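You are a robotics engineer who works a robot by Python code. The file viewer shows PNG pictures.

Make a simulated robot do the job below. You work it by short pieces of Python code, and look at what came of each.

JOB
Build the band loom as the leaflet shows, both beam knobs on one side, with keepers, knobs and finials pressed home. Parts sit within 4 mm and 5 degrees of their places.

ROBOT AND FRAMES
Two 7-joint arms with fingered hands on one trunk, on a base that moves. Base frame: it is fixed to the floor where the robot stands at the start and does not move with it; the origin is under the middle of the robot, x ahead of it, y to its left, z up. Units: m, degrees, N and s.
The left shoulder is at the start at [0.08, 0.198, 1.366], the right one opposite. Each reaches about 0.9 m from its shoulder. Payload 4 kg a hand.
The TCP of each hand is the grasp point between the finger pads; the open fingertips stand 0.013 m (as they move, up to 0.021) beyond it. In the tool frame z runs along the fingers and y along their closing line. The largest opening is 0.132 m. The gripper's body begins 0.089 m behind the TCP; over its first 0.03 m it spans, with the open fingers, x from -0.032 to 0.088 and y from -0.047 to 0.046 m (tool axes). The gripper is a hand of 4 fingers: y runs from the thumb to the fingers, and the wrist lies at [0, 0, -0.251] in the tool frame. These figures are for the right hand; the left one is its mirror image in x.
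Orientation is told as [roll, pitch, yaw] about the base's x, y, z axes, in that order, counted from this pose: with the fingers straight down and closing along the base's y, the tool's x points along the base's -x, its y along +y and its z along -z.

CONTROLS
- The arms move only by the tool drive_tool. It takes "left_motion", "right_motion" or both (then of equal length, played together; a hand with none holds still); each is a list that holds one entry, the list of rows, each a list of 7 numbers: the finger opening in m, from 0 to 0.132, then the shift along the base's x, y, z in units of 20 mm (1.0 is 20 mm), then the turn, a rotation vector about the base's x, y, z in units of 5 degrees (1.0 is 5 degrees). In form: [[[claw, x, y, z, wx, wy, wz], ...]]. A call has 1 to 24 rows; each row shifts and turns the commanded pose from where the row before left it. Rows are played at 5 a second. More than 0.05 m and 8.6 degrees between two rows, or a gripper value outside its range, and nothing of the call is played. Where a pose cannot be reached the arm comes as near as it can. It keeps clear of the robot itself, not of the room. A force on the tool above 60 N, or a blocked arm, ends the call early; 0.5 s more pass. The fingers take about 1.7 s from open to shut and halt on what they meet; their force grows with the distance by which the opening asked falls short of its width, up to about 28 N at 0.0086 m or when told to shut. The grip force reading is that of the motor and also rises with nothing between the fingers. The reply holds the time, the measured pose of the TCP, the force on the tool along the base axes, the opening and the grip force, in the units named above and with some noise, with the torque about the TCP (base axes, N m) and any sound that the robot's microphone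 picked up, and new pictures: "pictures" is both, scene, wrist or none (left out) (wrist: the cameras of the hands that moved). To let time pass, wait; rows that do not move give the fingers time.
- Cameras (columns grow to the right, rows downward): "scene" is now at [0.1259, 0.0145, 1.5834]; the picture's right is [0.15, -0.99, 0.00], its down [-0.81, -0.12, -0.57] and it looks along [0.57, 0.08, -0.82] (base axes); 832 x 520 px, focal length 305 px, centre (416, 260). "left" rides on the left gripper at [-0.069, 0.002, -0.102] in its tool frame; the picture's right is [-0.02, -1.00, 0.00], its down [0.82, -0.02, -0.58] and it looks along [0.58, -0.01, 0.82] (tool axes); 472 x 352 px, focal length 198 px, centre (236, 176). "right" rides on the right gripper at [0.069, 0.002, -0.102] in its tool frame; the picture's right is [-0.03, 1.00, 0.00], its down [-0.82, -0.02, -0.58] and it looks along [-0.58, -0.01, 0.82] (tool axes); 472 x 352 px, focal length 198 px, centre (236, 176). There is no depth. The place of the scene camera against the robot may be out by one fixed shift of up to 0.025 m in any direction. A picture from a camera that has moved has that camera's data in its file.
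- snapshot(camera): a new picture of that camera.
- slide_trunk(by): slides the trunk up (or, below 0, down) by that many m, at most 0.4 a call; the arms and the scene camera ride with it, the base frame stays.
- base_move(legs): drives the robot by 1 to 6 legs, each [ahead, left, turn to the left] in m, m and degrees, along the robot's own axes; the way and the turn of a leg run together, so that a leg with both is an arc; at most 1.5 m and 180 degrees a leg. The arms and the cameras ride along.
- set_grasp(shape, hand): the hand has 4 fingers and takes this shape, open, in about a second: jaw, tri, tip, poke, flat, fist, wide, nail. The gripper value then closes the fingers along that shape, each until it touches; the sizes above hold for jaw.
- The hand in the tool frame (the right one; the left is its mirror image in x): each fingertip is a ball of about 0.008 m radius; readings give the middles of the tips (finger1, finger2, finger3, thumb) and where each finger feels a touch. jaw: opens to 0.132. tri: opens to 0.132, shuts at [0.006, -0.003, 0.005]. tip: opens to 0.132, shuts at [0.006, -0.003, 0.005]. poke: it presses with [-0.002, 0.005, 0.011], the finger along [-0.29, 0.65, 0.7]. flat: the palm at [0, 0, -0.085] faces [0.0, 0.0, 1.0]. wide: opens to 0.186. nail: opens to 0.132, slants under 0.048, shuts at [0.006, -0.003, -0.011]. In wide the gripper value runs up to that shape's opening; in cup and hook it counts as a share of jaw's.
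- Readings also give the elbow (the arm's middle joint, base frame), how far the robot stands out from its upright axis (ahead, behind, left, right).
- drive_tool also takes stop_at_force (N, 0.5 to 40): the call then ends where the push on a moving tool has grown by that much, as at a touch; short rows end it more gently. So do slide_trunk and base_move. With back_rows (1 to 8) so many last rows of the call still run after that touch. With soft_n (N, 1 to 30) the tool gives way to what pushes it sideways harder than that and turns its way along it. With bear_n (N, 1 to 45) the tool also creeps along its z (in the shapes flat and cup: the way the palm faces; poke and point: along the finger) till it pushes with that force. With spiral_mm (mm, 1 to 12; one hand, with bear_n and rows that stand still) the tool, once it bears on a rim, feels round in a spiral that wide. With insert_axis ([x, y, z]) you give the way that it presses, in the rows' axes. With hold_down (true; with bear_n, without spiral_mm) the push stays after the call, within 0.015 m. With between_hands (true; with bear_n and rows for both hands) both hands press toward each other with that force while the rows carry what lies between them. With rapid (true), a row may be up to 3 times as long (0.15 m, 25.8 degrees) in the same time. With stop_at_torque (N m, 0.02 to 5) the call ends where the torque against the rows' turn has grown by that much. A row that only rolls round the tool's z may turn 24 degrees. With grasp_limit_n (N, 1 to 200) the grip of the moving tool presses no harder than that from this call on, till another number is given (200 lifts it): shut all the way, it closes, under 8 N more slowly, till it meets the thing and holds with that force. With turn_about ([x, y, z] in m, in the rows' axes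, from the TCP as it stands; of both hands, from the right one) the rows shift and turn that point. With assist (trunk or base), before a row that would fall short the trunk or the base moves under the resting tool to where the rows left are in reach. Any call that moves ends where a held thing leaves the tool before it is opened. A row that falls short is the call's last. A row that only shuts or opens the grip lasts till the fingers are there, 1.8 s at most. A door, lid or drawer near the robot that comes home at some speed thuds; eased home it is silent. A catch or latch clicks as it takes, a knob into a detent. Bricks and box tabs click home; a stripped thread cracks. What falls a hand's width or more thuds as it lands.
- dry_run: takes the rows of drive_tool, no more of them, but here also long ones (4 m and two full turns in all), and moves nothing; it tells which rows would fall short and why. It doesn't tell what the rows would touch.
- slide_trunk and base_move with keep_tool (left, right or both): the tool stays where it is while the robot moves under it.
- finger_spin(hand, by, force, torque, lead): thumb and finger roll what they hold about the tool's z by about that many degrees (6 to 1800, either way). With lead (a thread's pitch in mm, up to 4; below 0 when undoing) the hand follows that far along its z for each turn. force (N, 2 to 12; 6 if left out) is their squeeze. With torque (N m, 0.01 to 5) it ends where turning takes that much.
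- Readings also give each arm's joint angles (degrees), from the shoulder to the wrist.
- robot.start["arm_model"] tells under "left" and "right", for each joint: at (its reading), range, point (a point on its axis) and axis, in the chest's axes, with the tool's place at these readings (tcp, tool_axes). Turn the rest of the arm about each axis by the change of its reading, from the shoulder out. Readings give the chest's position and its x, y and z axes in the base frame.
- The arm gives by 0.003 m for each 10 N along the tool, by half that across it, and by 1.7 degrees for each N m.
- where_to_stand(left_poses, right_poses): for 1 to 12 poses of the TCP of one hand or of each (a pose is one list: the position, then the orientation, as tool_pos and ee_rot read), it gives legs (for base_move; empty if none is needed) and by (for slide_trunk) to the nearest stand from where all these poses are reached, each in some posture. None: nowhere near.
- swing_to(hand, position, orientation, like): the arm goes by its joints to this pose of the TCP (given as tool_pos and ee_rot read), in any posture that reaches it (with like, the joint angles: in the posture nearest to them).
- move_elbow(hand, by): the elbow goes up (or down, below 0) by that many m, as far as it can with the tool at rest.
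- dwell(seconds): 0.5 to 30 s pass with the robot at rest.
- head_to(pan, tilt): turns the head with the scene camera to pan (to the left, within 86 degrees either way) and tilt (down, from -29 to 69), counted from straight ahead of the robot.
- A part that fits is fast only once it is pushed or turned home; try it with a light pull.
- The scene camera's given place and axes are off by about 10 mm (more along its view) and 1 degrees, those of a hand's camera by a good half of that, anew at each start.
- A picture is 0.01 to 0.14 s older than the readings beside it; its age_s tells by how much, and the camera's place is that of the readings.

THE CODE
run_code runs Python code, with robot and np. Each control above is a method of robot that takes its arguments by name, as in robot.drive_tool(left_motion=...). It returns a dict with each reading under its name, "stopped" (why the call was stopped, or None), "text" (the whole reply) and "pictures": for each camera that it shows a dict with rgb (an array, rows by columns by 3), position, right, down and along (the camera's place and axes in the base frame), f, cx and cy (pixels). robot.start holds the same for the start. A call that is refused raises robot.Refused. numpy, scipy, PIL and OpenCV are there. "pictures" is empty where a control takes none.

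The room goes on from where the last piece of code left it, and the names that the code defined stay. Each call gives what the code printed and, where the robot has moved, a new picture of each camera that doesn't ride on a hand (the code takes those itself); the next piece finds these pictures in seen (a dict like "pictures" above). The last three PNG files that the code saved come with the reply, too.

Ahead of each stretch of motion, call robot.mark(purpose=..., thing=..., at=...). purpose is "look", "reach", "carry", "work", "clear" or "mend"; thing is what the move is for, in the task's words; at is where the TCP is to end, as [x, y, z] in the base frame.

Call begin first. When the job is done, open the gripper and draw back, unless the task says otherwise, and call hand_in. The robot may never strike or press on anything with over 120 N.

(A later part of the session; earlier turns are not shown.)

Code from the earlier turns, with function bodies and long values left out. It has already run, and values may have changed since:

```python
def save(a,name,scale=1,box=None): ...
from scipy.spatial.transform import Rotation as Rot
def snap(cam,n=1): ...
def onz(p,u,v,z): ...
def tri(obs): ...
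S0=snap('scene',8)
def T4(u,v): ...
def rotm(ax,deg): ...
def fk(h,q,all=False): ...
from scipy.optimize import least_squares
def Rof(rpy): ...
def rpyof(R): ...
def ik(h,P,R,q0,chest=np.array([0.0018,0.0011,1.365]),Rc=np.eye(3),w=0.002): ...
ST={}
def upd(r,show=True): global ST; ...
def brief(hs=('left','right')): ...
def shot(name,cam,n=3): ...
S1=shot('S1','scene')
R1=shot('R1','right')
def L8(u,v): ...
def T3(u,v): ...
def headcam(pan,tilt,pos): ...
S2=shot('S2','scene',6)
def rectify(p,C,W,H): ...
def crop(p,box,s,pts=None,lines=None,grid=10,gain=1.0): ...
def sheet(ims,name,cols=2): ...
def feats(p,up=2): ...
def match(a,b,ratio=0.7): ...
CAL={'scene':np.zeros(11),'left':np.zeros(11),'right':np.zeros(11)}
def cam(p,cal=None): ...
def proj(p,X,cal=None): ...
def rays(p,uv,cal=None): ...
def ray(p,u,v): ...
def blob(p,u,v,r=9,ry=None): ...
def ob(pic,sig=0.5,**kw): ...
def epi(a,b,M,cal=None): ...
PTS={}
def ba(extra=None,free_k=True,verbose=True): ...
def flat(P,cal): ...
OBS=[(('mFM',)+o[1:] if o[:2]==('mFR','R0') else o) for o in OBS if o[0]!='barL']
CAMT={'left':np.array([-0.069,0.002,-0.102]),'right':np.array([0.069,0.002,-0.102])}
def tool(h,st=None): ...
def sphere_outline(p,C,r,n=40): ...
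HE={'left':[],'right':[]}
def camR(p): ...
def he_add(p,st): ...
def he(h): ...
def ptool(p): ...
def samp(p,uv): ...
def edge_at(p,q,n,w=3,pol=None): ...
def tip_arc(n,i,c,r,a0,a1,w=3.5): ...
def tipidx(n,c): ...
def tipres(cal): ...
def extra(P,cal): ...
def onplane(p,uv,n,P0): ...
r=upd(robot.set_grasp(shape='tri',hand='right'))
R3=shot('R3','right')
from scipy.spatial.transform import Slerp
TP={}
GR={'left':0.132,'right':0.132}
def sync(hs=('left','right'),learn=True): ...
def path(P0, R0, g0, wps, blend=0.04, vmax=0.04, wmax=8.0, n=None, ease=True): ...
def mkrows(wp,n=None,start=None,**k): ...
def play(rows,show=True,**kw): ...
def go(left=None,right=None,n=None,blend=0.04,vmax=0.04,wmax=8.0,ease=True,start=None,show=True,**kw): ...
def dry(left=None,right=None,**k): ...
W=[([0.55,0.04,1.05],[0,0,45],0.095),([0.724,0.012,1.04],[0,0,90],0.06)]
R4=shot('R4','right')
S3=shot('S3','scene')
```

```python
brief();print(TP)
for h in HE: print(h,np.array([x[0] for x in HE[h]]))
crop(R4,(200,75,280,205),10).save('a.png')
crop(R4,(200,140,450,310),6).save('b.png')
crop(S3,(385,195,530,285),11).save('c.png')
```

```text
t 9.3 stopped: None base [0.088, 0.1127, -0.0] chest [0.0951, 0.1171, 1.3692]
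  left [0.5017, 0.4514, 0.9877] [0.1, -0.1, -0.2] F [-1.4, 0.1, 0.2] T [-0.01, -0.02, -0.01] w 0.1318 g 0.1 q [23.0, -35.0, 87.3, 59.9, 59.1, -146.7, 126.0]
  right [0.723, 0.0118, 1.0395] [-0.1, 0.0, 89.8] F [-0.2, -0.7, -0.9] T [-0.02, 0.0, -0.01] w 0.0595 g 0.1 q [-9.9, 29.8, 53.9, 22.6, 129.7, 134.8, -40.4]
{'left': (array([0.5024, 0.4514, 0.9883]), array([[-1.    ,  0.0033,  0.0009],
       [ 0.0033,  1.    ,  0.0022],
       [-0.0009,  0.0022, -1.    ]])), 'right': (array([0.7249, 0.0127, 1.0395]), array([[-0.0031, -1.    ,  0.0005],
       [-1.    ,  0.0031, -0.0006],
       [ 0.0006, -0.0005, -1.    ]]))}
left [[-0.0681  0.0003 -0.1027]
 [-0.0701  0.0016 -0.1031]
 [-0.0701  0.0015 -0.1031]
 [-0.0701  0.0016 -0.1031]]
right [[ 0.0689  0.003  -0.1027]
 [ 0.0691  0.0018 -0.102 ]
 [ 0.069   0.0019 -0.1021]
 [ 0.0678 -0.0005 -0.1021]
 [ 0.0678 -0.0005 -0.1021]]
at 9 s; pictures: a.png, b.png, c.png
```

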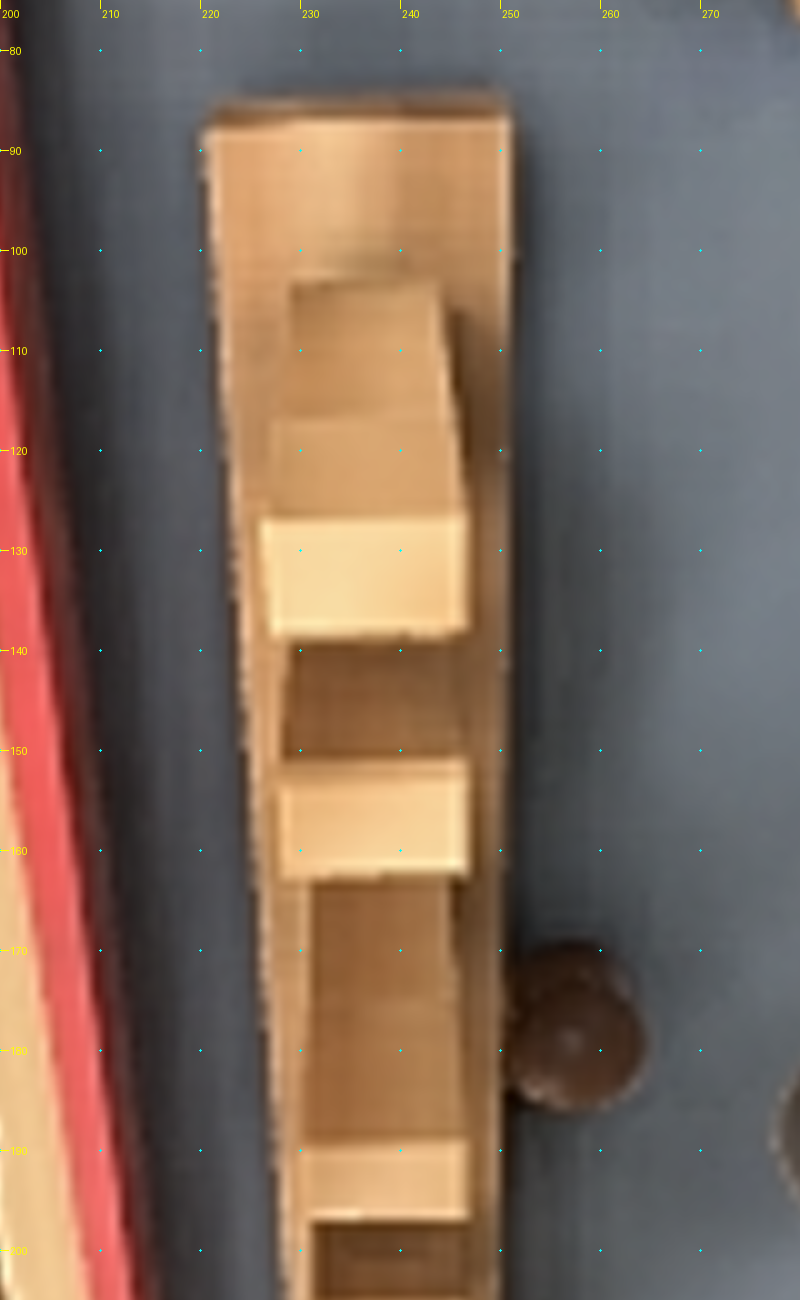

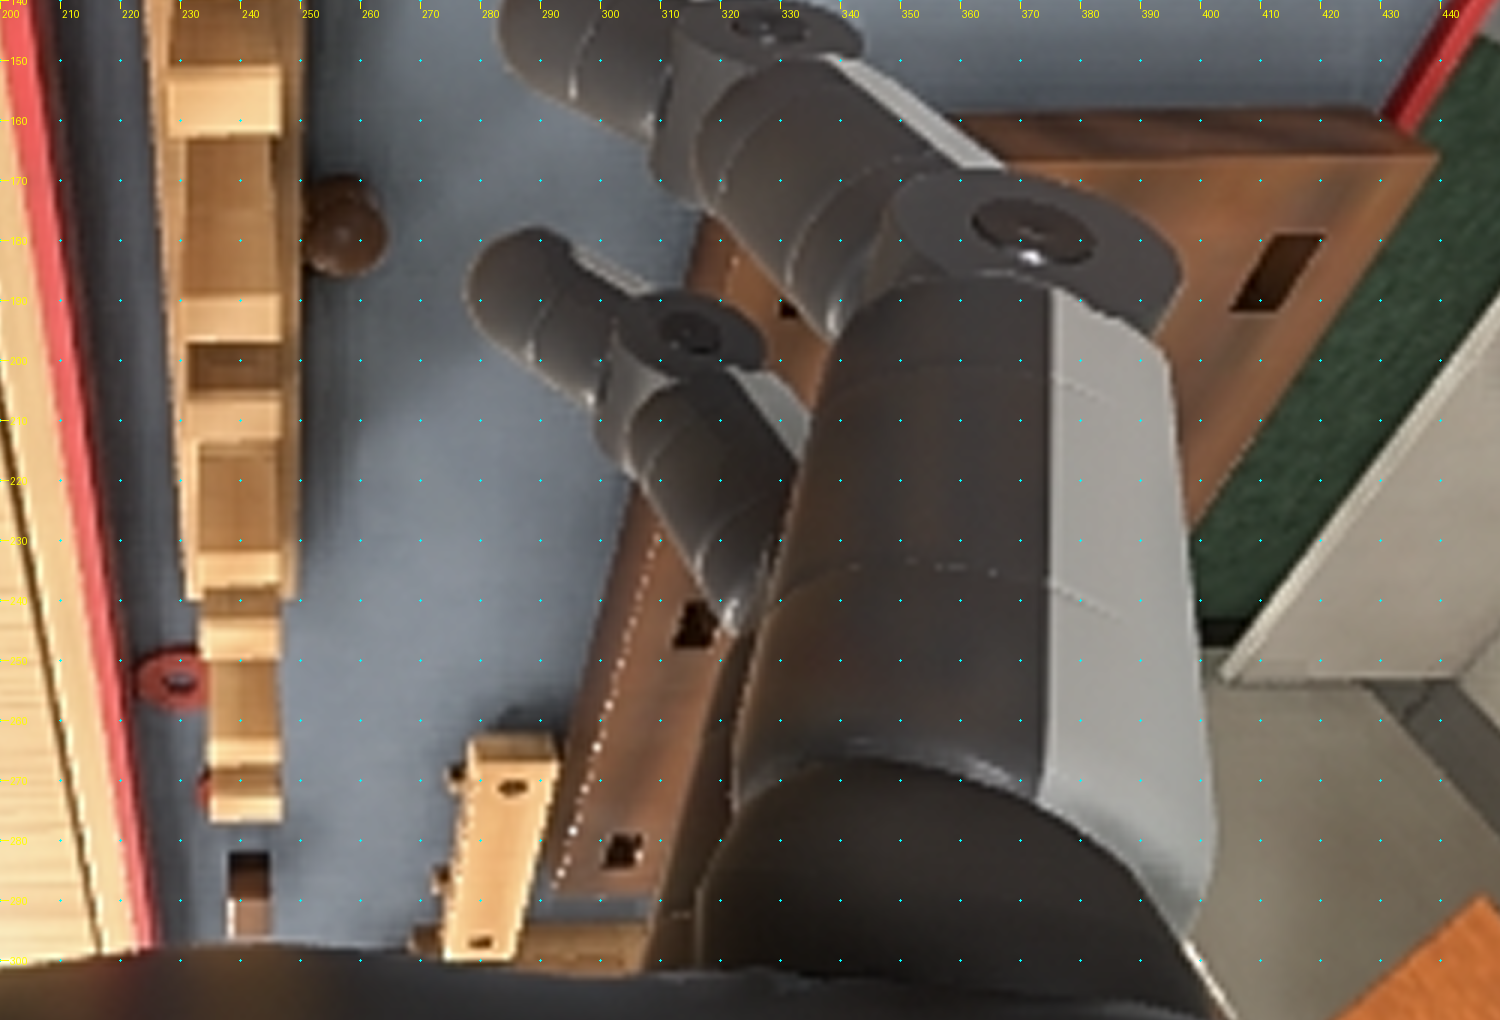

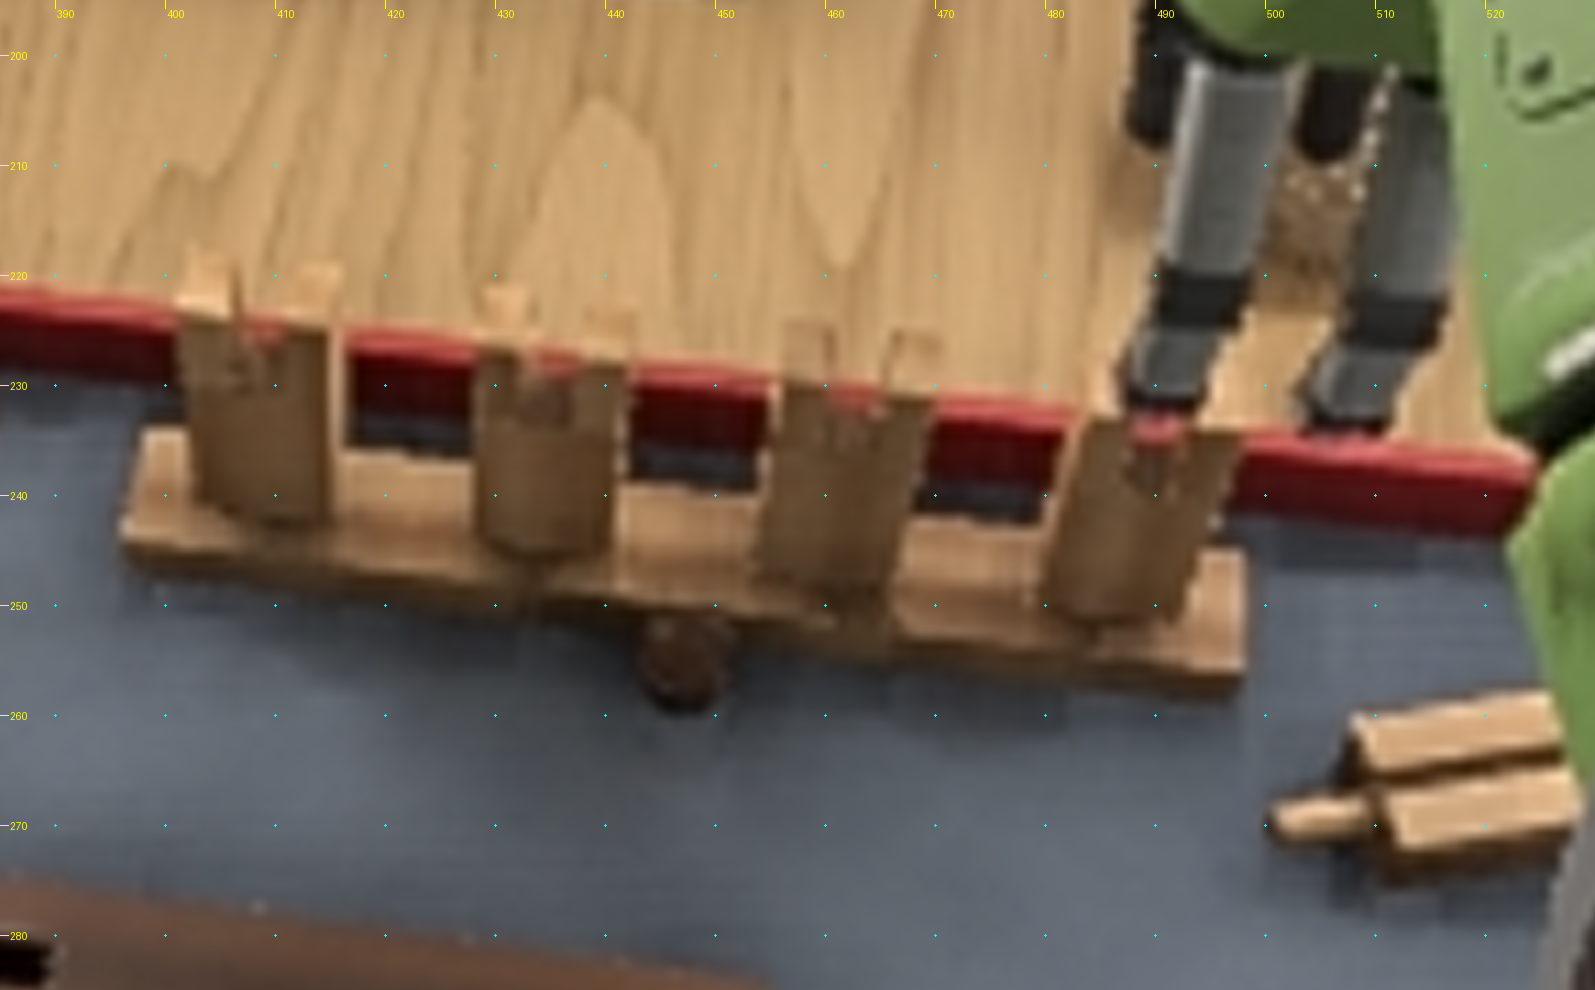

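```python
HEF={h:(CAMT[h]+[0,0,-0.0003],he(h)[1]) for h in HE}
def he(h): return HEF[h]
sync(learn=False)
ob('R4',.5,rackNR=(251.2,86.7),rackFR=(220.3,87.8),bNR=(439.7,165.6),mNR=blob(R4,413,185.5,12,10),barR=(285.4,271.2),barL=(280,297.2),wash2=(229.8,253.2),mFL=(303.8,281.8),mFM=(316,244))
ob('S1',.5,barL=(306.8,275.6),rackFR=(500.7,265.2));PTS.pop('barL',None)
ob('S3',.5,rackNR=(498.2,256.0),rackFR=(498.3,245.2))
ob('S3',.3,**{k:blob(S3,*proj(S3,PTS[k]),8,5) for k in ['mFM','mFR','mNR','mNM','mNL']})
ob('R3',.5,mNR=blob(R3,302,177,16,8),mNM=blob(R3,426,175,17,8),mFR=blob(R3,289,241,12,6))
OBS=[o for o in OBS if not(o[1]=='R1' and o[0][0]=='m')]
ob('R4',.5,u4a=(246.7,126.4),u4b=(246.8,162.2));ob('S1',.6,u4a=(499.8,254.4),u4b=(486,252.9));ob('S0',.6,u4a=(457,222.3),u4b=(443.9,220.9));ob('S2',.6,u4a=(374.2,174),u4b=(360.8,178.3))
for c,r_,a0,a1 in [((178,148),13,-40,90),((188,190),11,-40,90),((296,145),13,90,220),((289,189),11,90,220)]: print(len(tip_arc('R4',tipidx('R4',c),c,r_,a0,a1,2.5)))
ba(extra)
t=tipres(CAL);print(t.mean(),t.std())
zt=(PTS['u4a'][2]+PTS['u4b'][2])/2
for q in [(246.7,126.4),(226,126.8),(227,138.6),(246.8,138),(246.8,151),(227.7,151.3),(228.2,162.8),(246.8,162.2),(246.9,189),(230.3,189.4),(246.9,213),(232,213.3)]: print(q,onz(R4,*q,zt))
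```

```text
11
11
12
12
scene rot deg [ 1.0379 -0.8874 -0.625 ] mm [-0.2367 -2.338  -0.0644  7.4184 -1.1852  9.897 ] [ 0.0083 -0.002 ] 
    sd [0.1   0.059 0.061 2.161 2.954 5.722 1.144 2.08  5.564 0.004 0.002]
left rot deg [-0.0305 -0.5681 -0.8039] mm [ 0.9027  3.916  -1.5646 -0.     -0.      0.    ] [-0.0002  0.0005] 
    sd [0.35  0.405 0.156 1.244 0.86  0.63  0.001 0.001 0.001 0.003 0.003]
right rot deg [0.4991 0.1704 0.1605] mm [ -2.1431   0.2372 -11.8659   0.      -0.       0.    ] [-0.0016  0.0038] 
    sd [0.137 0.132 0.081 0.414 0.403 0.682 0.001 0.001 0.001 0.003 0.003]
bFR [0.5981 0.0924 0.9137] [1.  0.7 0.7] [('S1', [0.2, 0.2]), ('R1', [0.1, 0.3]), ('S0', [-0.0, 0.1])]
bNL [0.4423 0.4417 0.9138] [0.7 0.8 0.7] [('S1', [-0.4, 0.3]), ('L0', [0.1, -0.2])]
bNR [0.4396 0.0938 0.9135] [0.8 0.5 0.7] [('R1', [0.2, 0.7]), ('R4', [0.8, 0.1])]
barL [0.6255 0.4954 0.9069] [1.2 1.7 1.9] [('R4', [0.0, -0.0]), ('S1', [-0.0, -0.1])]
barR [0.6248 0.3732 0.9062] [1.  1.1 1.3] [('S1', [-0.3, -0.0]), ('R1', [-0.2, 0.1]), ('R4', [0.1, 0.1])]
mFL [0.5793 0.4052 0.9138] [0.6 0.5 0.7] [('S0', [0.1, 0.1]), ('L1', [-0.2, -0.2]), ('R4', [0.5, -0.2])]
mFM [0.5787 0.2666 0.9137] [0.6 0.5 0.7] [('S0', [-0.2, -0.1]), ('S1', [-0.1, -0.1]), ('S2', [-0.1, -0.0]), ('R0', [-1.3, -0.4]), ('R4', [0.6, 0.2]), ('S3', [0.0, -0.1])]
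mFR [0.578  0.1273 0.9137] [0.7 0.5 0.7] [('S0', [-0.1, -0.0]), ('S1', [0.0, -0.1]), ('S3', [0.3, 0.1]), ('R3', [0.3, -0.1])]
mNL [0.4635 0.4066 0.9138] [0.5 0.5 0.7] [('S1', [0.0, -0.1]), ('L0', [-0.1, 0.3]), ('L1', [0.0, -0.4]), ('S3', [0.1, 0.0])]
mNM [0.4628 0.2669 0.9139] [0.4 0.4 0.7] [('S1', [-0.0, -0.0]), ('S2', [0.2, -0.0]), ('L0', [-1.0, -0.1]), ('S3', [0.1, 0.0]), ('R3', [-0.3, -0.0])]
mNR [0.4619 0.1279 0.9137] [0.5 0.4 0.7] [('S0', [-0.1, -0.2]), ('R4', [0.2, -0.2]), ('S3', [0.1, -0.0]), ('R3', [0.1, -0.1])]
rackFR [ 0.7438 -0.0162  0.9032] [0.7 0.6 2.1] [('R4', [-0.0, 0.0]), ('S1', [-0.2, -0.1]), ('S3', [0.2, 0.1])]
rackNR [ 0.7078 -0.0161  0.9016] [0.6 0.6 1.3] [('S1', [-0.2, 0.4]), ('R1', [0.1, 0.4]), ('R4', [-0.1, -0.1]), ('S3', [0.1, 0.4])]
tan2 [ 0.653  -0.2018  0.8902] [2.3 1.4 2.3] [('R0', [-0.3, 0.1]), ('S0', [-0.0, 0.1]), ('S1', [-0.2, -0.1])]
u4a [0.7169 0.0014 0.9826] [0.4 0.6 1.5] [('R4', [-0.1, 0.2]), ('S1', [0.5, 0.2]), ('S0', [-0.0, 0.1]), ('S2', [0.2, 0.1])]
u4b [0.7166 0.0372 0.9836] [0.5 0.8 1.3] [('R4', [0.1, -0.2]), ('S1', [-0.2, -0.2]), ('S0', [-0.1, -0.2]), ('S2', [-0.4, -0.1])]
wash1 [0.7263 0.4003 0.8914] [2.1 1.7 2. ] [('R1', [-0.2, 0.3]), ('R0', [-0.2, 0.1]), ('S0', [-0.3, 0.2]), ('S1', [-0.2, 0.2])]
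wash2 [0.7488 0.3252 0.8899] [1.2 1.2 1.6] [('R0', [0.2, -0.5]), ('S0', [0.1, -0.2]), ('S1', [0.1, -0.3]), ('R4', [0.1, 0.1])]
S0 S1 482 0.16241374697334332
S0 S2 168 0.19483810040778177
0.007963756090195305 0.00040255692428592616
(246.7, 126.4) [0.7168 0.0011 0.9831]
(226, 126.8) [0.7351 0.0009 0.9831]
(227, 138.6) [0.7348 0.0121 0.9831]
(246.8, 138) [0.7167 0.0121 0.9831]
(246.8, 151) [0.7167 0.0254 0.9831]
(227.7, 151.3) [0.7349 0.0251 0.9831]
(228.2, 162.8) [0.7351 0.0379 0.9831]
(246.8, 162.2) [0.7167 0.0378 0.9831]
(246.9, 189) [0.7165 0.0715 0.9831]
(230.3, 189.4) [0.7345 0.0715 0.9831]
(246.9, 213) [0.7164 0.108  0.9831]
(232, 213.3) [0.7342 0.1079 0.9831]
at 9 s; pictures: none, as the robot has not moved
```

```python
robot.mark(purpose='reach',thing='upright',at=[0.7258,0.0195,0.953])
go(right=[([0.7258,0.0195,1.0],[0,0,90],0.042),([0.7258,0.0195,0.953],None,0.032)],vmax=0.025)
print(ST['right_fingertips'])
R5=shot('R5','right');save(R5['rgb'],'a.png',3)
```

```text
t 11.4 stopped: None base [0.088, 0.1127, -0.0] chest [0.0952, 0.1172, 1.3692]
  right [0.723, 0.0188, 0.9542] [0.2, 0.1, 90.4] F [-0.3, -0.5, 0.0] T [0.01, -0.04, -0.02] w 0.0328 g 0.1 q [-10.5, 28.8, 41.1, 28.4, 138.1, 121.7, -31.8]
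   exact right [0.7242 0.0207 0.9527] [ 0.04 -0.01 90.29]
   > right joints allow a turn about the tool's z of: [210.0, -140.0]
[[0.0178, 0.0238, 0.0051], [-0.0181, 0.0236, 0.0049], [-0.0182, -0.0243, 0.0054], [0.0183, -0.0244, 0.0052]]
at 11 s; pictures: scene, a.png
```

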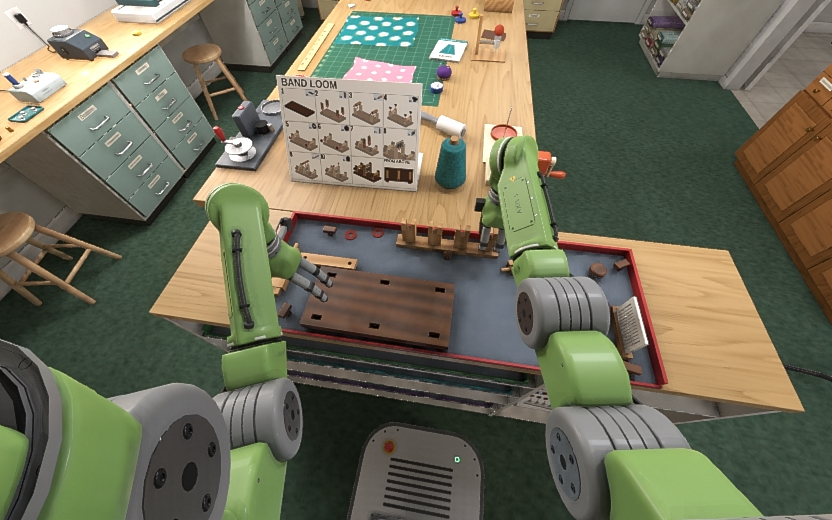

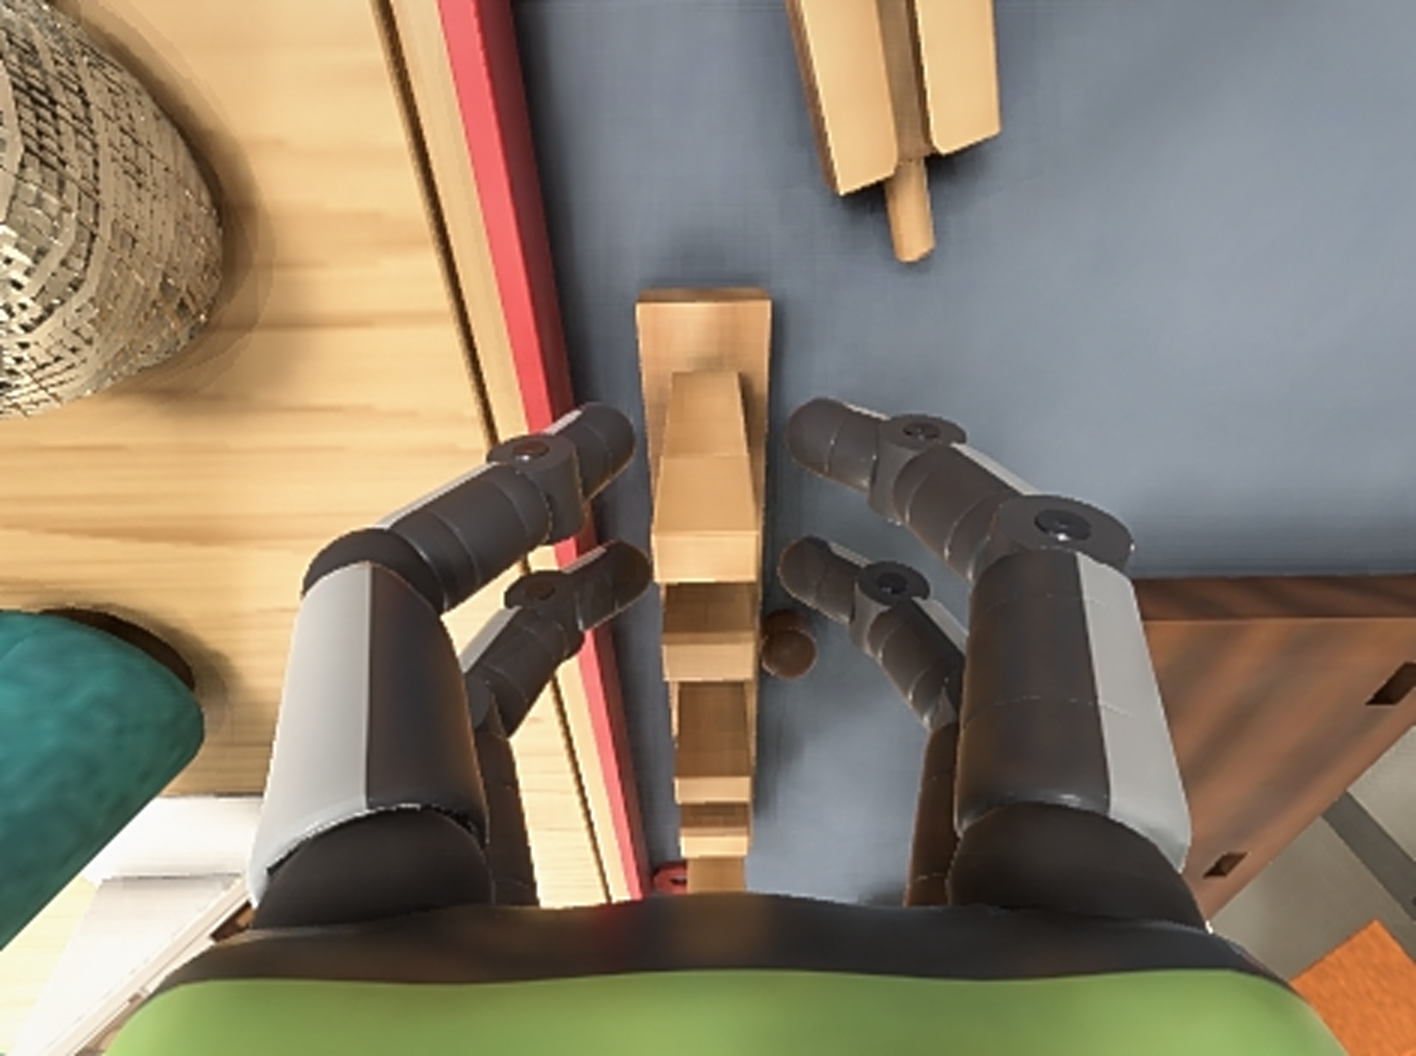

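```python
def seg_pts(p,A,B,n=8,w=2.5,trim=.15,pol=None,mn=4):
    a,b=proj(p,[A,B]);d=b-a;L=np.linalg.norm(d);nn=np.array([-d[1],d[0]])/L;out=[]
    for t in np.linspace(trim,1-trim,n):
        q=a+t*d
        if not(3<q[0]<p['rgb'].shape[1]-3 and 3<q[1]<p['rgb'].shape[0]-3): continue
        q,m=edge_at(p,q,nn,w,pol)
        if m>mn: out.append(q)
    return np.array(out)
def boxE(c,s):
    c=np.array(c,float);h=np.array(s)/2;E=[]
    for ax in range(3):
        o=[k for k in range(3) if k!=ax]
        for s1 in(-1,1):
            for s2 in(-1,1):
                a=np.zeros(3);a[o[0]]=s1*h[o[0]];a[o[1]]=s2*h[o[1]];b=a.copy();a[ax]=-h[ax];b[ax]=h[ax];E.append((c+a,c+b))
    return E
def lines(p,E,P=np.zeros(3),R=np.eye(3)): return [proj(p,np.array(e)@R.T+P) for e in E]
UPE=boxE([0,0,-.0515],[.018,.036,.051])+boxE([0,.0121,-.013],[.018,.0118,.026])+boxE([0,-.0121,-.013],[.018,.0118,.026])
crop(R5,(185,110,290,240),9,lines=lines(R5,UPE,np.array([.7258,.0195,.983]))).save('a.png')
crop(R5,(185,110,290,240),9).save('b.png')
print(ptool(R5)[0])
```

```text
[0.7242 0.0207 0.9527]
at 11 s; pictures: a.png, b.png
```

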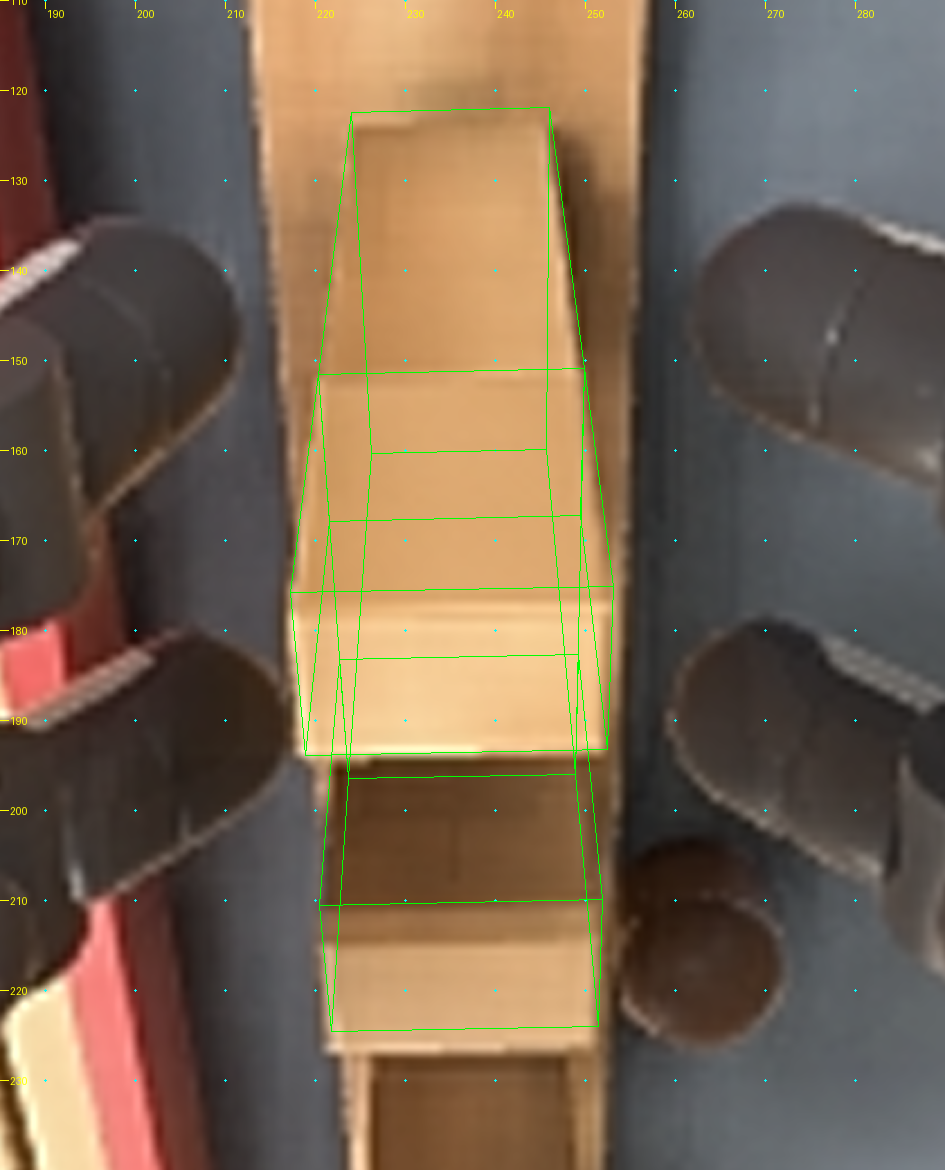

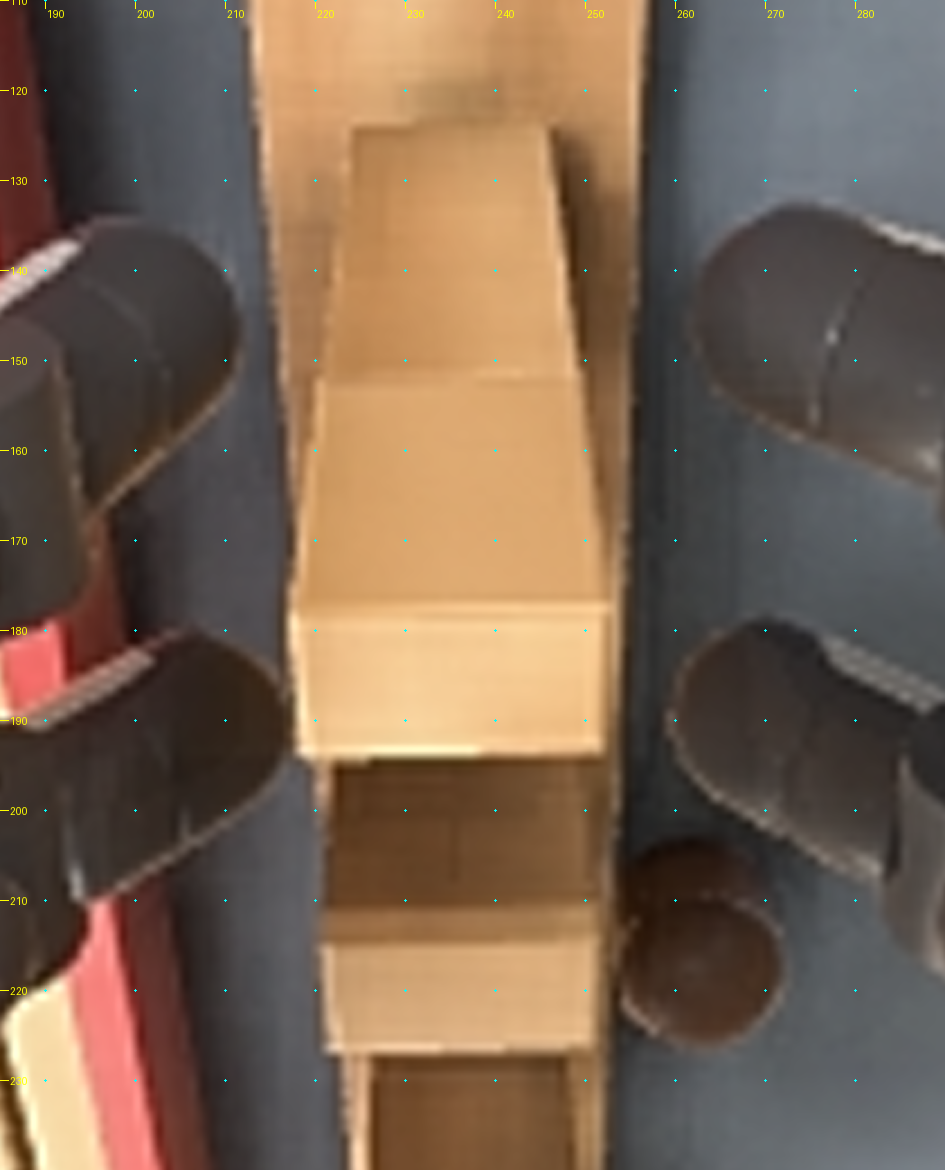

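```python
def hold(h,g,n=1,**kw):
    return play({h:[[g,0,0,0,0,0,0]]*n},**kw)
def shut(h,dP=(0,0,0),g=0.0,**kw):
    return play({h:[[GR[h]-0.004]+list(np.array(dP)/.02)+[0,0,0],[g,0,0,0,0,0,0]]},**kw)
r=shut('right',(0.0015,0,0))
print(r['text'])
R6=shot('R6','right');crop(R6,(160,90,320,250),7,lines=lines(R6,UPE,np.array([.7258,.0207,.983]))).save('a.png')
```

```text
t 13.1 stopped: None base [0.088, 0.1127, -0.0] chest [0.0952, 0.1171, 1.3692]
  right [0.7245, 0.0188, 0.9551] [0.2, 0.1, 90.4] F [0.0, 0.1, -0.2] T [0.01, -0.01, -0.02] w 0.0125 g 20.2 q [-10.5, 29.6, 40.4, 28.0, 138.3, 121.4, -31.7]
   exact right [0.7257 0.0191 0.9537] [ 0.02  0.06 90.29]
   > right_touch: [[0.0186, 0.01, 0.0051], [-0.017, 0.0087, 0.0053], [-0.0168, -0.0089, 0.0052], [0.0184, -0.0084, 0.0047]]
   > right joints allow a turn about the tool's z of: [210.0, -140.0]
time_s: 13.1
left_tool_pos: [0.5018, 0.4515, 0.9877]
left_ee_rot: [0.1, -0.1, -0.2]
left_force: [0.3, -0.3, -0.3]
left_ft_torque: [-0.06, -0.01, -0.01]
left_gripper_width: 0.1318
left_grip_force: 0.0
left_shape: jaw
left_fingertips: [[-0.0183, 0.0734, 0.0049], [0.0184, 0.0736, 0.0047], [0.0178, -0.0741, 0.0054], [-0.0181, -0.0738, 0.0049]]
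left_joint angles: [23.0, -35.0, 87.3, 59.9, 59.1, -146.7, 126.0]
left_elbow: [0.2229, 0.3377, 1.1593]
right_tool_pos: [0.7245, 0.0188, 0.9551]
right_ee_rot: [0.2, 0.1, 90.4]
right_force: [0.0, 0.1, -0.2]
right_ft_torque: [0.01, -0.01, -0.02]
right_gripper_width: 0.0125
right_grip_force: 20.2
right_shape: tri
right_fingertips: [[0.0177, 0.0148, 0.0055], [-0.0185, 0.014, 0.0042], [-0.0185, -0.0126, 0.004], [0.019, -0.0117, 0.005]]
right_touch: [[0.0186, 0.01, 0.0051], [-0.017, 0.0087, 0.0053], [-0.0168, -0.0089, 0.0052], [0.0184, -0.0084, 0.0047]]
right_joint angles: [-10.5, 29.6, 40.4, 28.0, 138.3, 121.4, -31.7]
right_elbow: [0.419, -0.036, 1.2002]
right joints allow a turn about the tool's z of: [210.0, -140.0]
trunk travel left (down, up): [-0.775, 0.065]
robot x, y, heading: [0.088, 0.1127, -0.0]
stands out: [0.692, 0.275, 0.421, 0.276]
chest position: [0.0952, 0.1171, 1.3692]
chest axes: [[1.0, -0.0033, -0.0025], [0.0033, 1.0, -0.0006], [0.0025, 0.0005, 1.0]]
head pan, tilt: [7.9, 58.1]
at 13 s; pictures: scene, a.png
```

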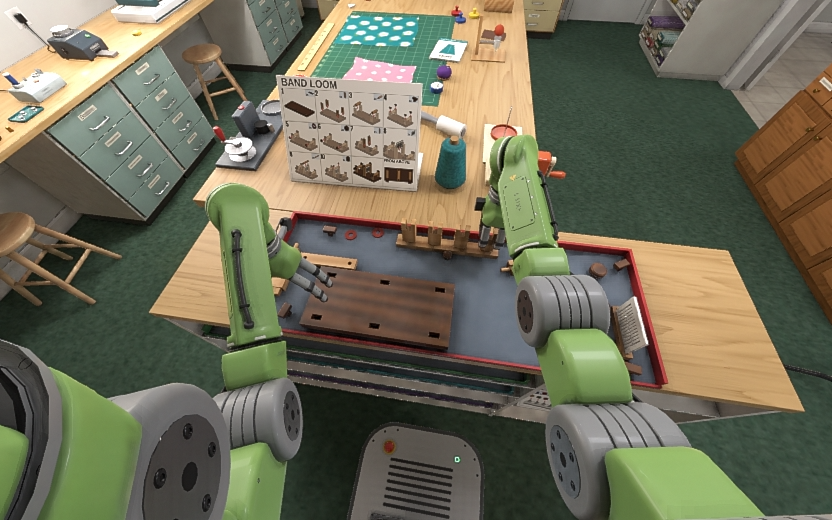

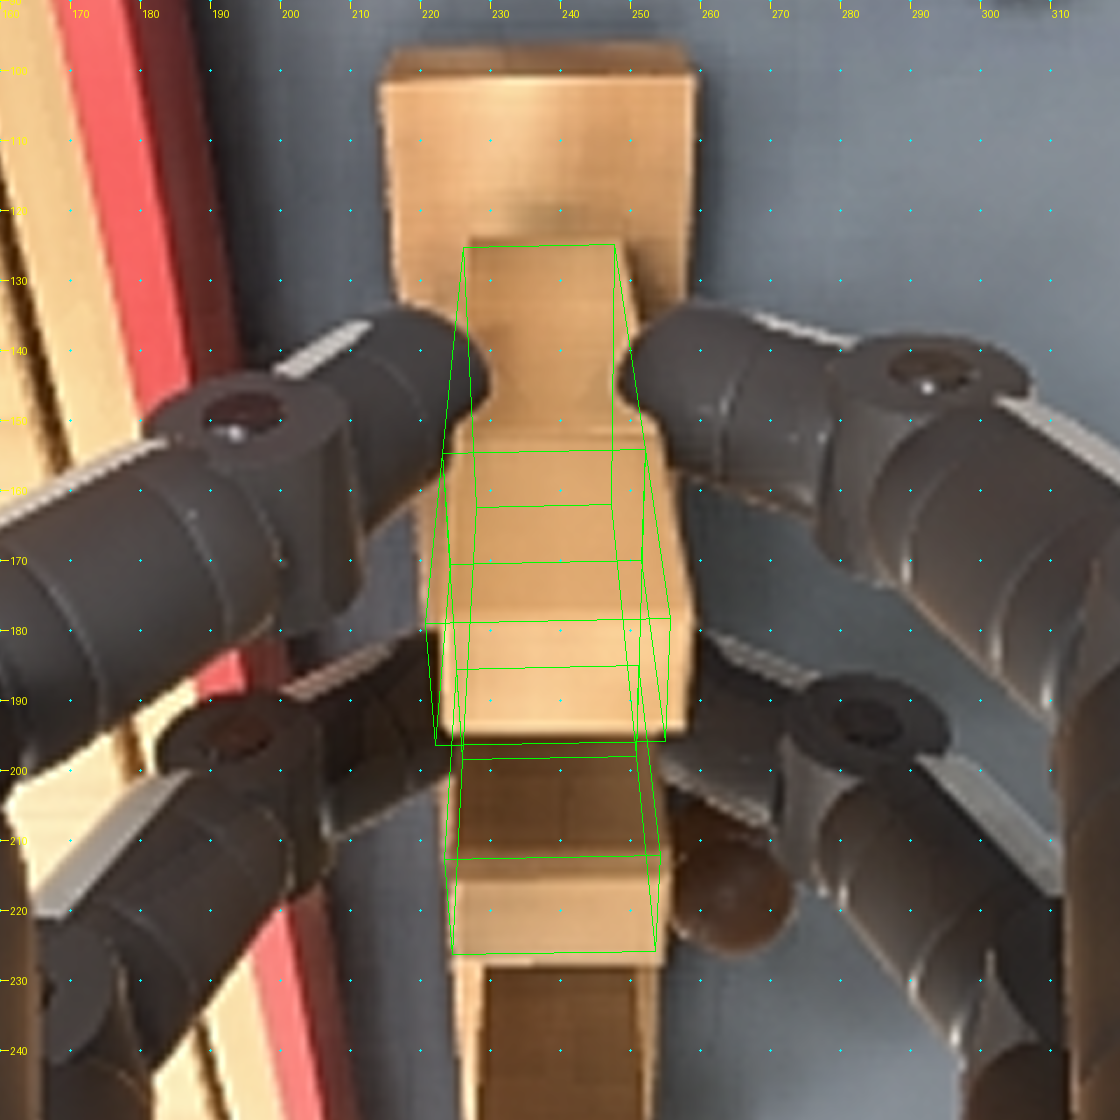

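```python
robot.mark(purpose='carry',thing='upright',at=[0.578,0.1273,0.961])
P=TP['right'][0]
go(right=[(P+[0,0,0.05],None,None),([0.580,0.105,1.003],[0,0,89.7],None)],blend=0.018,vmax=0.03)
R7=shot('R7','right');S4=shot('S4','scene')
save(R7['rgb'],'a.png',3);crop(S4,(400,230,500,320),12).save('b.png')
```

```text
t 15.4 stopped: None base [0.088, 0.1127, -0.0] chest [0.094, 0.1168, 1.3729]
  right [0.5785, 0.1053, 1.0038] [0.2, 0.1, 89.7] F [-0.1, 0.1, 0.0] T [-0.02, -0.02, 0.0] w 0.0125 g 20.0 q [-24.8, -6.7, 75.8, 42.0, 122.4, 144.7, -32.7]
   exact right [0.5812 0.1045 1.004 ] [ 0.17  0.13 89.69]
   > right_touch: [[0.0184, 0.0103, 0.0051], [-0.0168, 0.0077, 0.005], [-0.0158, -0.0097, 0.0043], [0.0188, -0.0081, 0.0054]]
   > right joints allow a turn about the tool's z of: [220.0, -150.0]
at 15 s; pictures: scene, a.png, b.png
```

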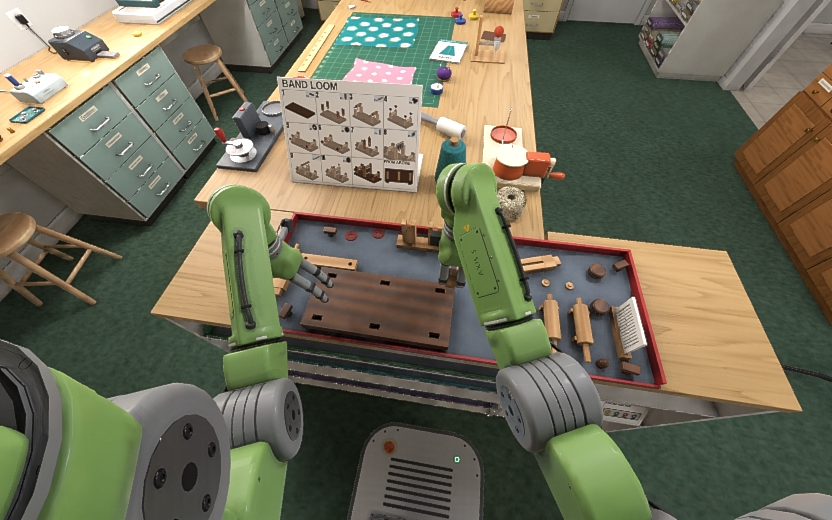

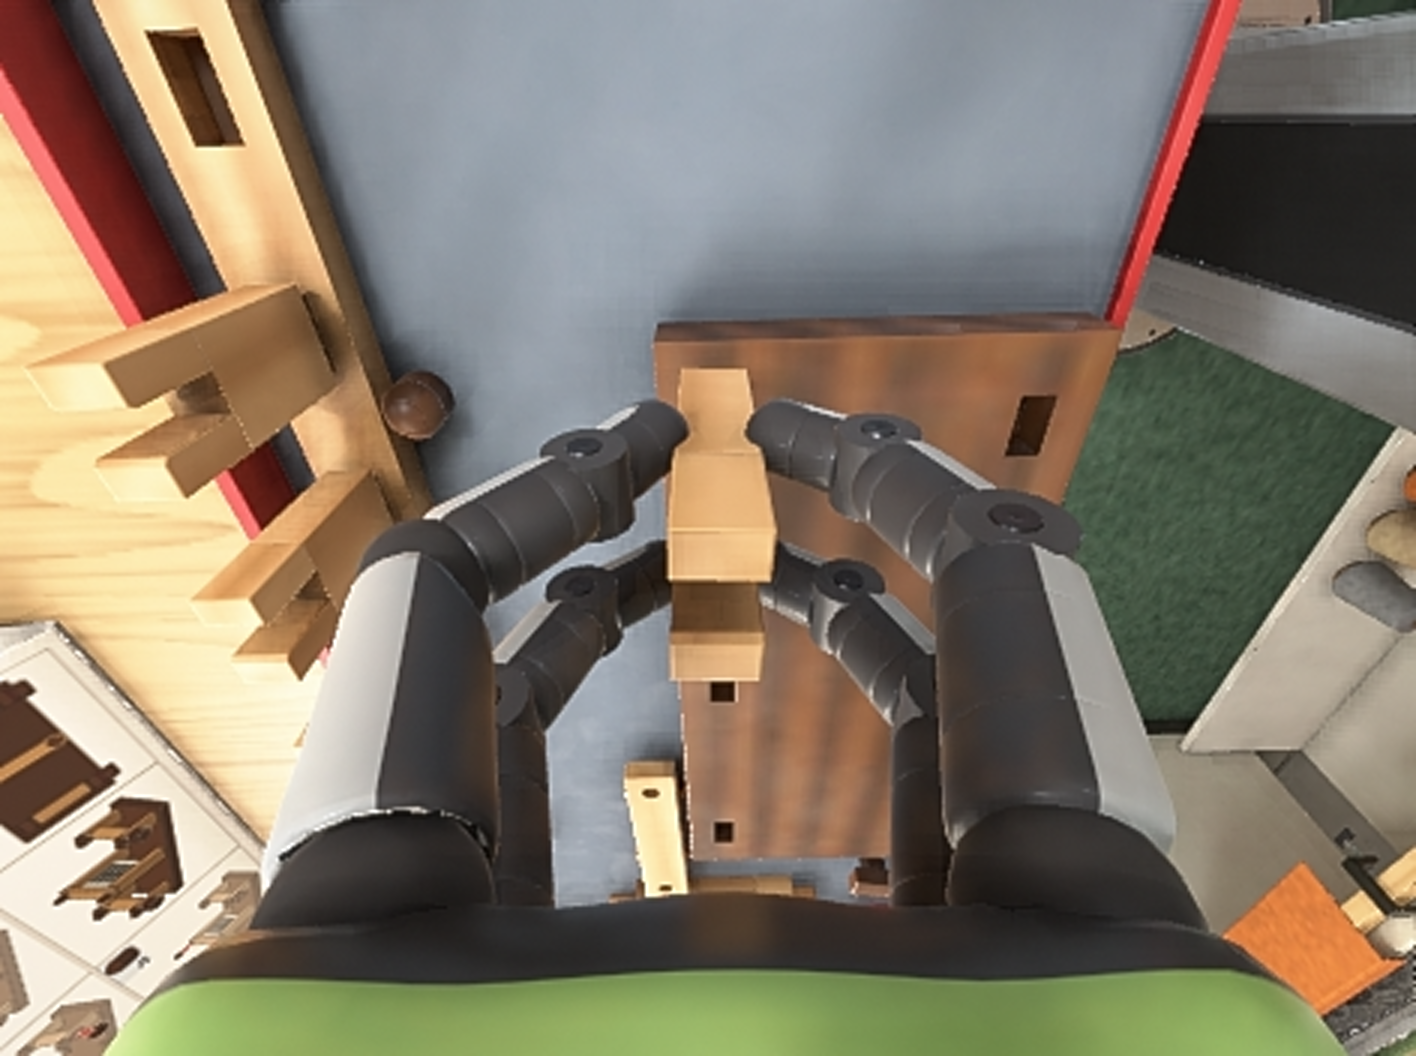

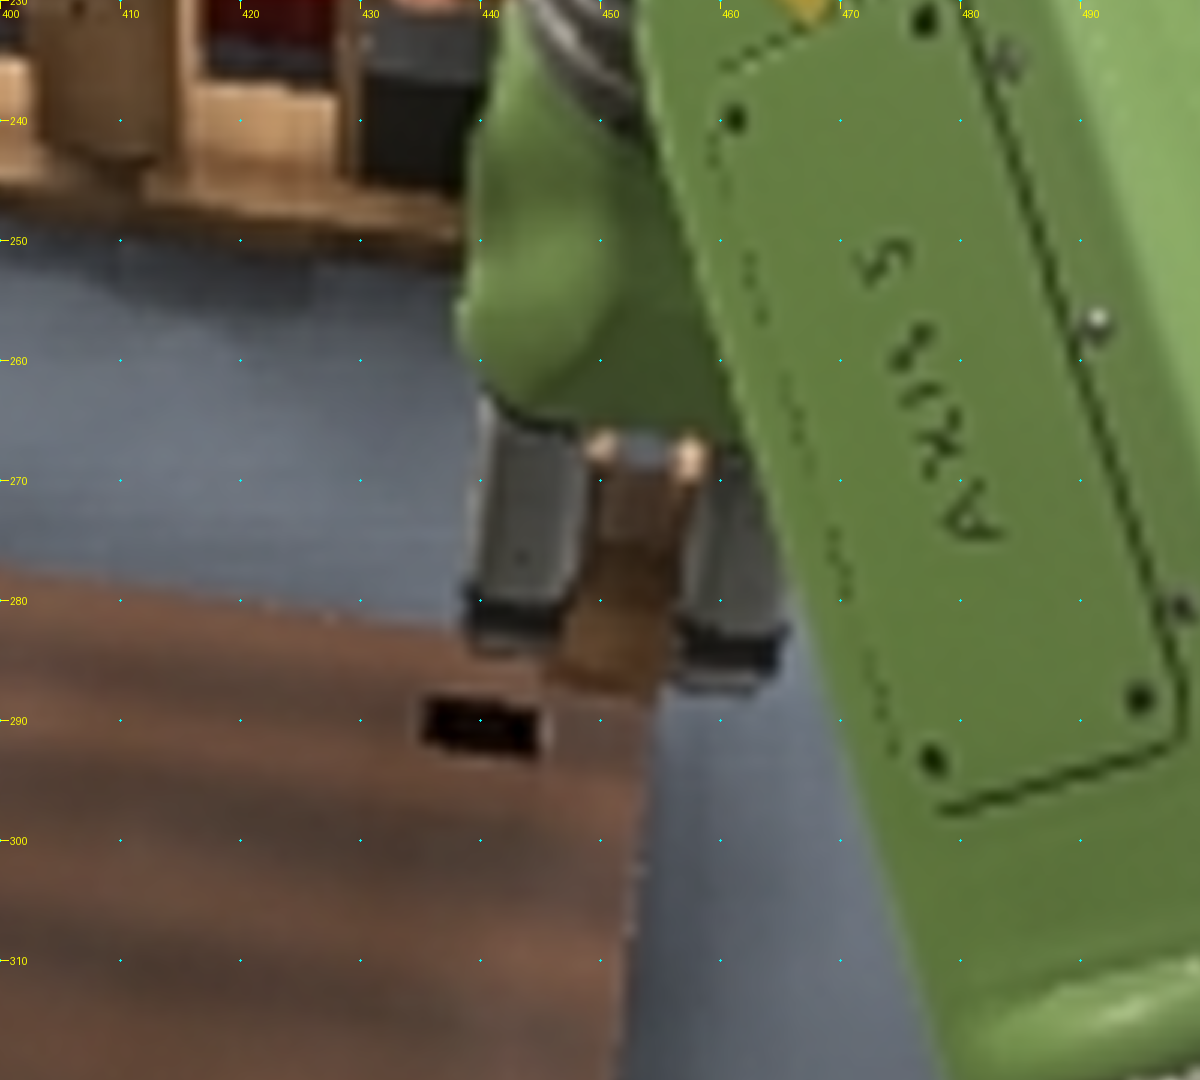

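```python
def fit(items,model,x0,sig,ws=(3,2,1.2),show=True):
    """items: [(pic, edge index, t0, t1)], model(x)-> list of 3D segments (or fn of pic)."""
    x=np.array(x0,float);sig=np.array(sig,float);x0=x.copy()
    pics={id(i[0]):i[0] for i in items}
    for w in ws:
        Es={k:model(x,p) for k,p in pics.items()};data=[]
        for it in items:
            p,k=it[:2];t0,t1=it[2:4] if len(it)>2 else (.12,.88)
            A,B=Es[id(p)][k];A,B=A+(B-A)*t0,A+(B-A)*t1
            L=np.linalg.norm(np.diff(proj(p,[A,B]),axis=0))
            q=seg_pts(p,A,B,int(np.clip(L/2,3,14)),w,0,mn=3)
            if len(q): data.append((p,k,q))
        def f(y,det=False):
            xx=x0+y*sig;Es={k:model(xx,p) for k,p in pics.items()};r=[]
            for p,k,q in data:
                a,b=proj(p,Es[id(p)][k]);d=(b-a)/np.linalg.norm(b-a)
                e=(q-a)@np.array([-d[1],d[0]]);r.append(e if det else e/0.35/np.sqrt(max(1,len(q)/4)))
            return r if det else np.concatenate(r+[y])
        s=least_squares(f,(x-x0)/sig,loss='soft_l1',f_scale=0.8);x=x0+s.x*sig
    sd=np.sqrt(np.diag(np.linalg.pinv(s.jac.T@s.jac)))*sig
    if show: print('fit',x,'\n sd',sd,'\n res',[(d[1],round(float(np.median(e)),2)) for d,e in zip(data,f(s.x,True))])
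    return x,data
def rectE(c,sx,sy):
    c=np.array(c,float);q=[c+[a*sx/2,b*sy/2,0] for a,b in((-1,-1),(1,-1),(1,1),(-1,1))]
    return [(q[i],q[(i+1)%4]) for i in range(4)]   # -y, +x, +y, -x sides
MK={'NR':(-1,-1),'NM':(-1,0),'NL':(-1,1),'FR':(1,-1),'FM':(1,0),'FL':(1,1)}
def boardE(x,p=None):
    cx,cy,z,yaw,W,L,dx,dy,mx,my=x
    E=rectE([0,0,0],W,L)
    for a,b in MK.values(): E+=rectE([a*dx,b*dy,0],mx,my)
    R=rotm([0,0,1],yaw);return [(R@a+[cx,cy,z],R@b+[cx,cy,z]) for a,b in E]
def mi(p,k): i=4+4*list(MK).index(k);return [(p,i+j,.2,.8) for j in range(4)]
B0=[.5207,.2668,.9137,-.3,.159,.348,.058,.1395,.0125,.0245]
items=mi(R7,'NR')+mi(R7,'FL')+[(R7,0,.03,.97),(R7,3,.8,.98),(R7,1,.55,.98),(R7,1,.005,.05),(R7,2,.05,.35)]+mi(R7,'FM')[1:]
items+=mi(R3,'NR')+mi(R3,'NM')+mi(R3,'FR')+[(R3,0),(R3,1,.02,.25),(R3,3,.8,.98),(R3,3,.4,.55)]+mi(R5,'NR')+mi(R5,'NM')+[(R5,0,.03,.2)]+mi(R4,'NR')+[(R4,0,.03,.4)]
B,data=fit(items,boardE,B0,[.003,.003,.002,1,.002,.002,.001,.001,.002,.002])
sheet([crop(R7,(200,90,400,300),4,lines=lines(R7,boardE(B))),crop(R3,(250,140,450,270),4,lines=lines(R3,boardE(B)))],'a.png')
crop(R7,(200,105,280,240),9).save('b.png')
for q in [(49,10.5),(65.5,10),(81.5,48.5),(64,48.7)]: print(onz(R7,*q,.9016))
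```

```text
fit [ 0.5219  0.2677  0.9132 -0.5308  0.1603  0.3504  0.0582  0.1401  0.0125  0.0246] 
 sd [0.0001 0.0002 0.0001 0.0448 0.0002 0.0005 0.0001 0.0002 0.0002 0.0002] 
 res [(4, 0.15), (5, 0.06), (6, -0.33), (7, 0.17), (24, -0.2), (25, -0.06), (26, 0.16), (27, -0.33), (0, 0.21), (3, 0.01), (1, 0.31), (1, -0.07), (2, -0.21), (21, -0.32), (22, 0.16), (23, 0.05), (4, 0.15), (5, 0.05), (6, -0.21), (7, -0.07), (8, 0.04), (9, -0.07), (10, -0.22), (11, 0.05), (16, -0.34), (17, -0.2), (18, 0.17), (19, -0.19), (0, 0.08), (1, -0.19), (3, -0.08), (3, 0.15), (5, 0.75), (6, 0.54), (8, -0.07), (9, 0.19), (10, -0.09), (11, -0.46), (4, -0.34), (5, -0.56), (6, 0.42), (7, 0.67), (0, -0.3)]
[0.7338 0.0051 0.9016]
[0.7201 0.0051 0.9016]
[0.7197 0.0319 0.9016]
[0.7355 0.0316 0.9016]
at 15 s; pictures: a.png, b.png
```

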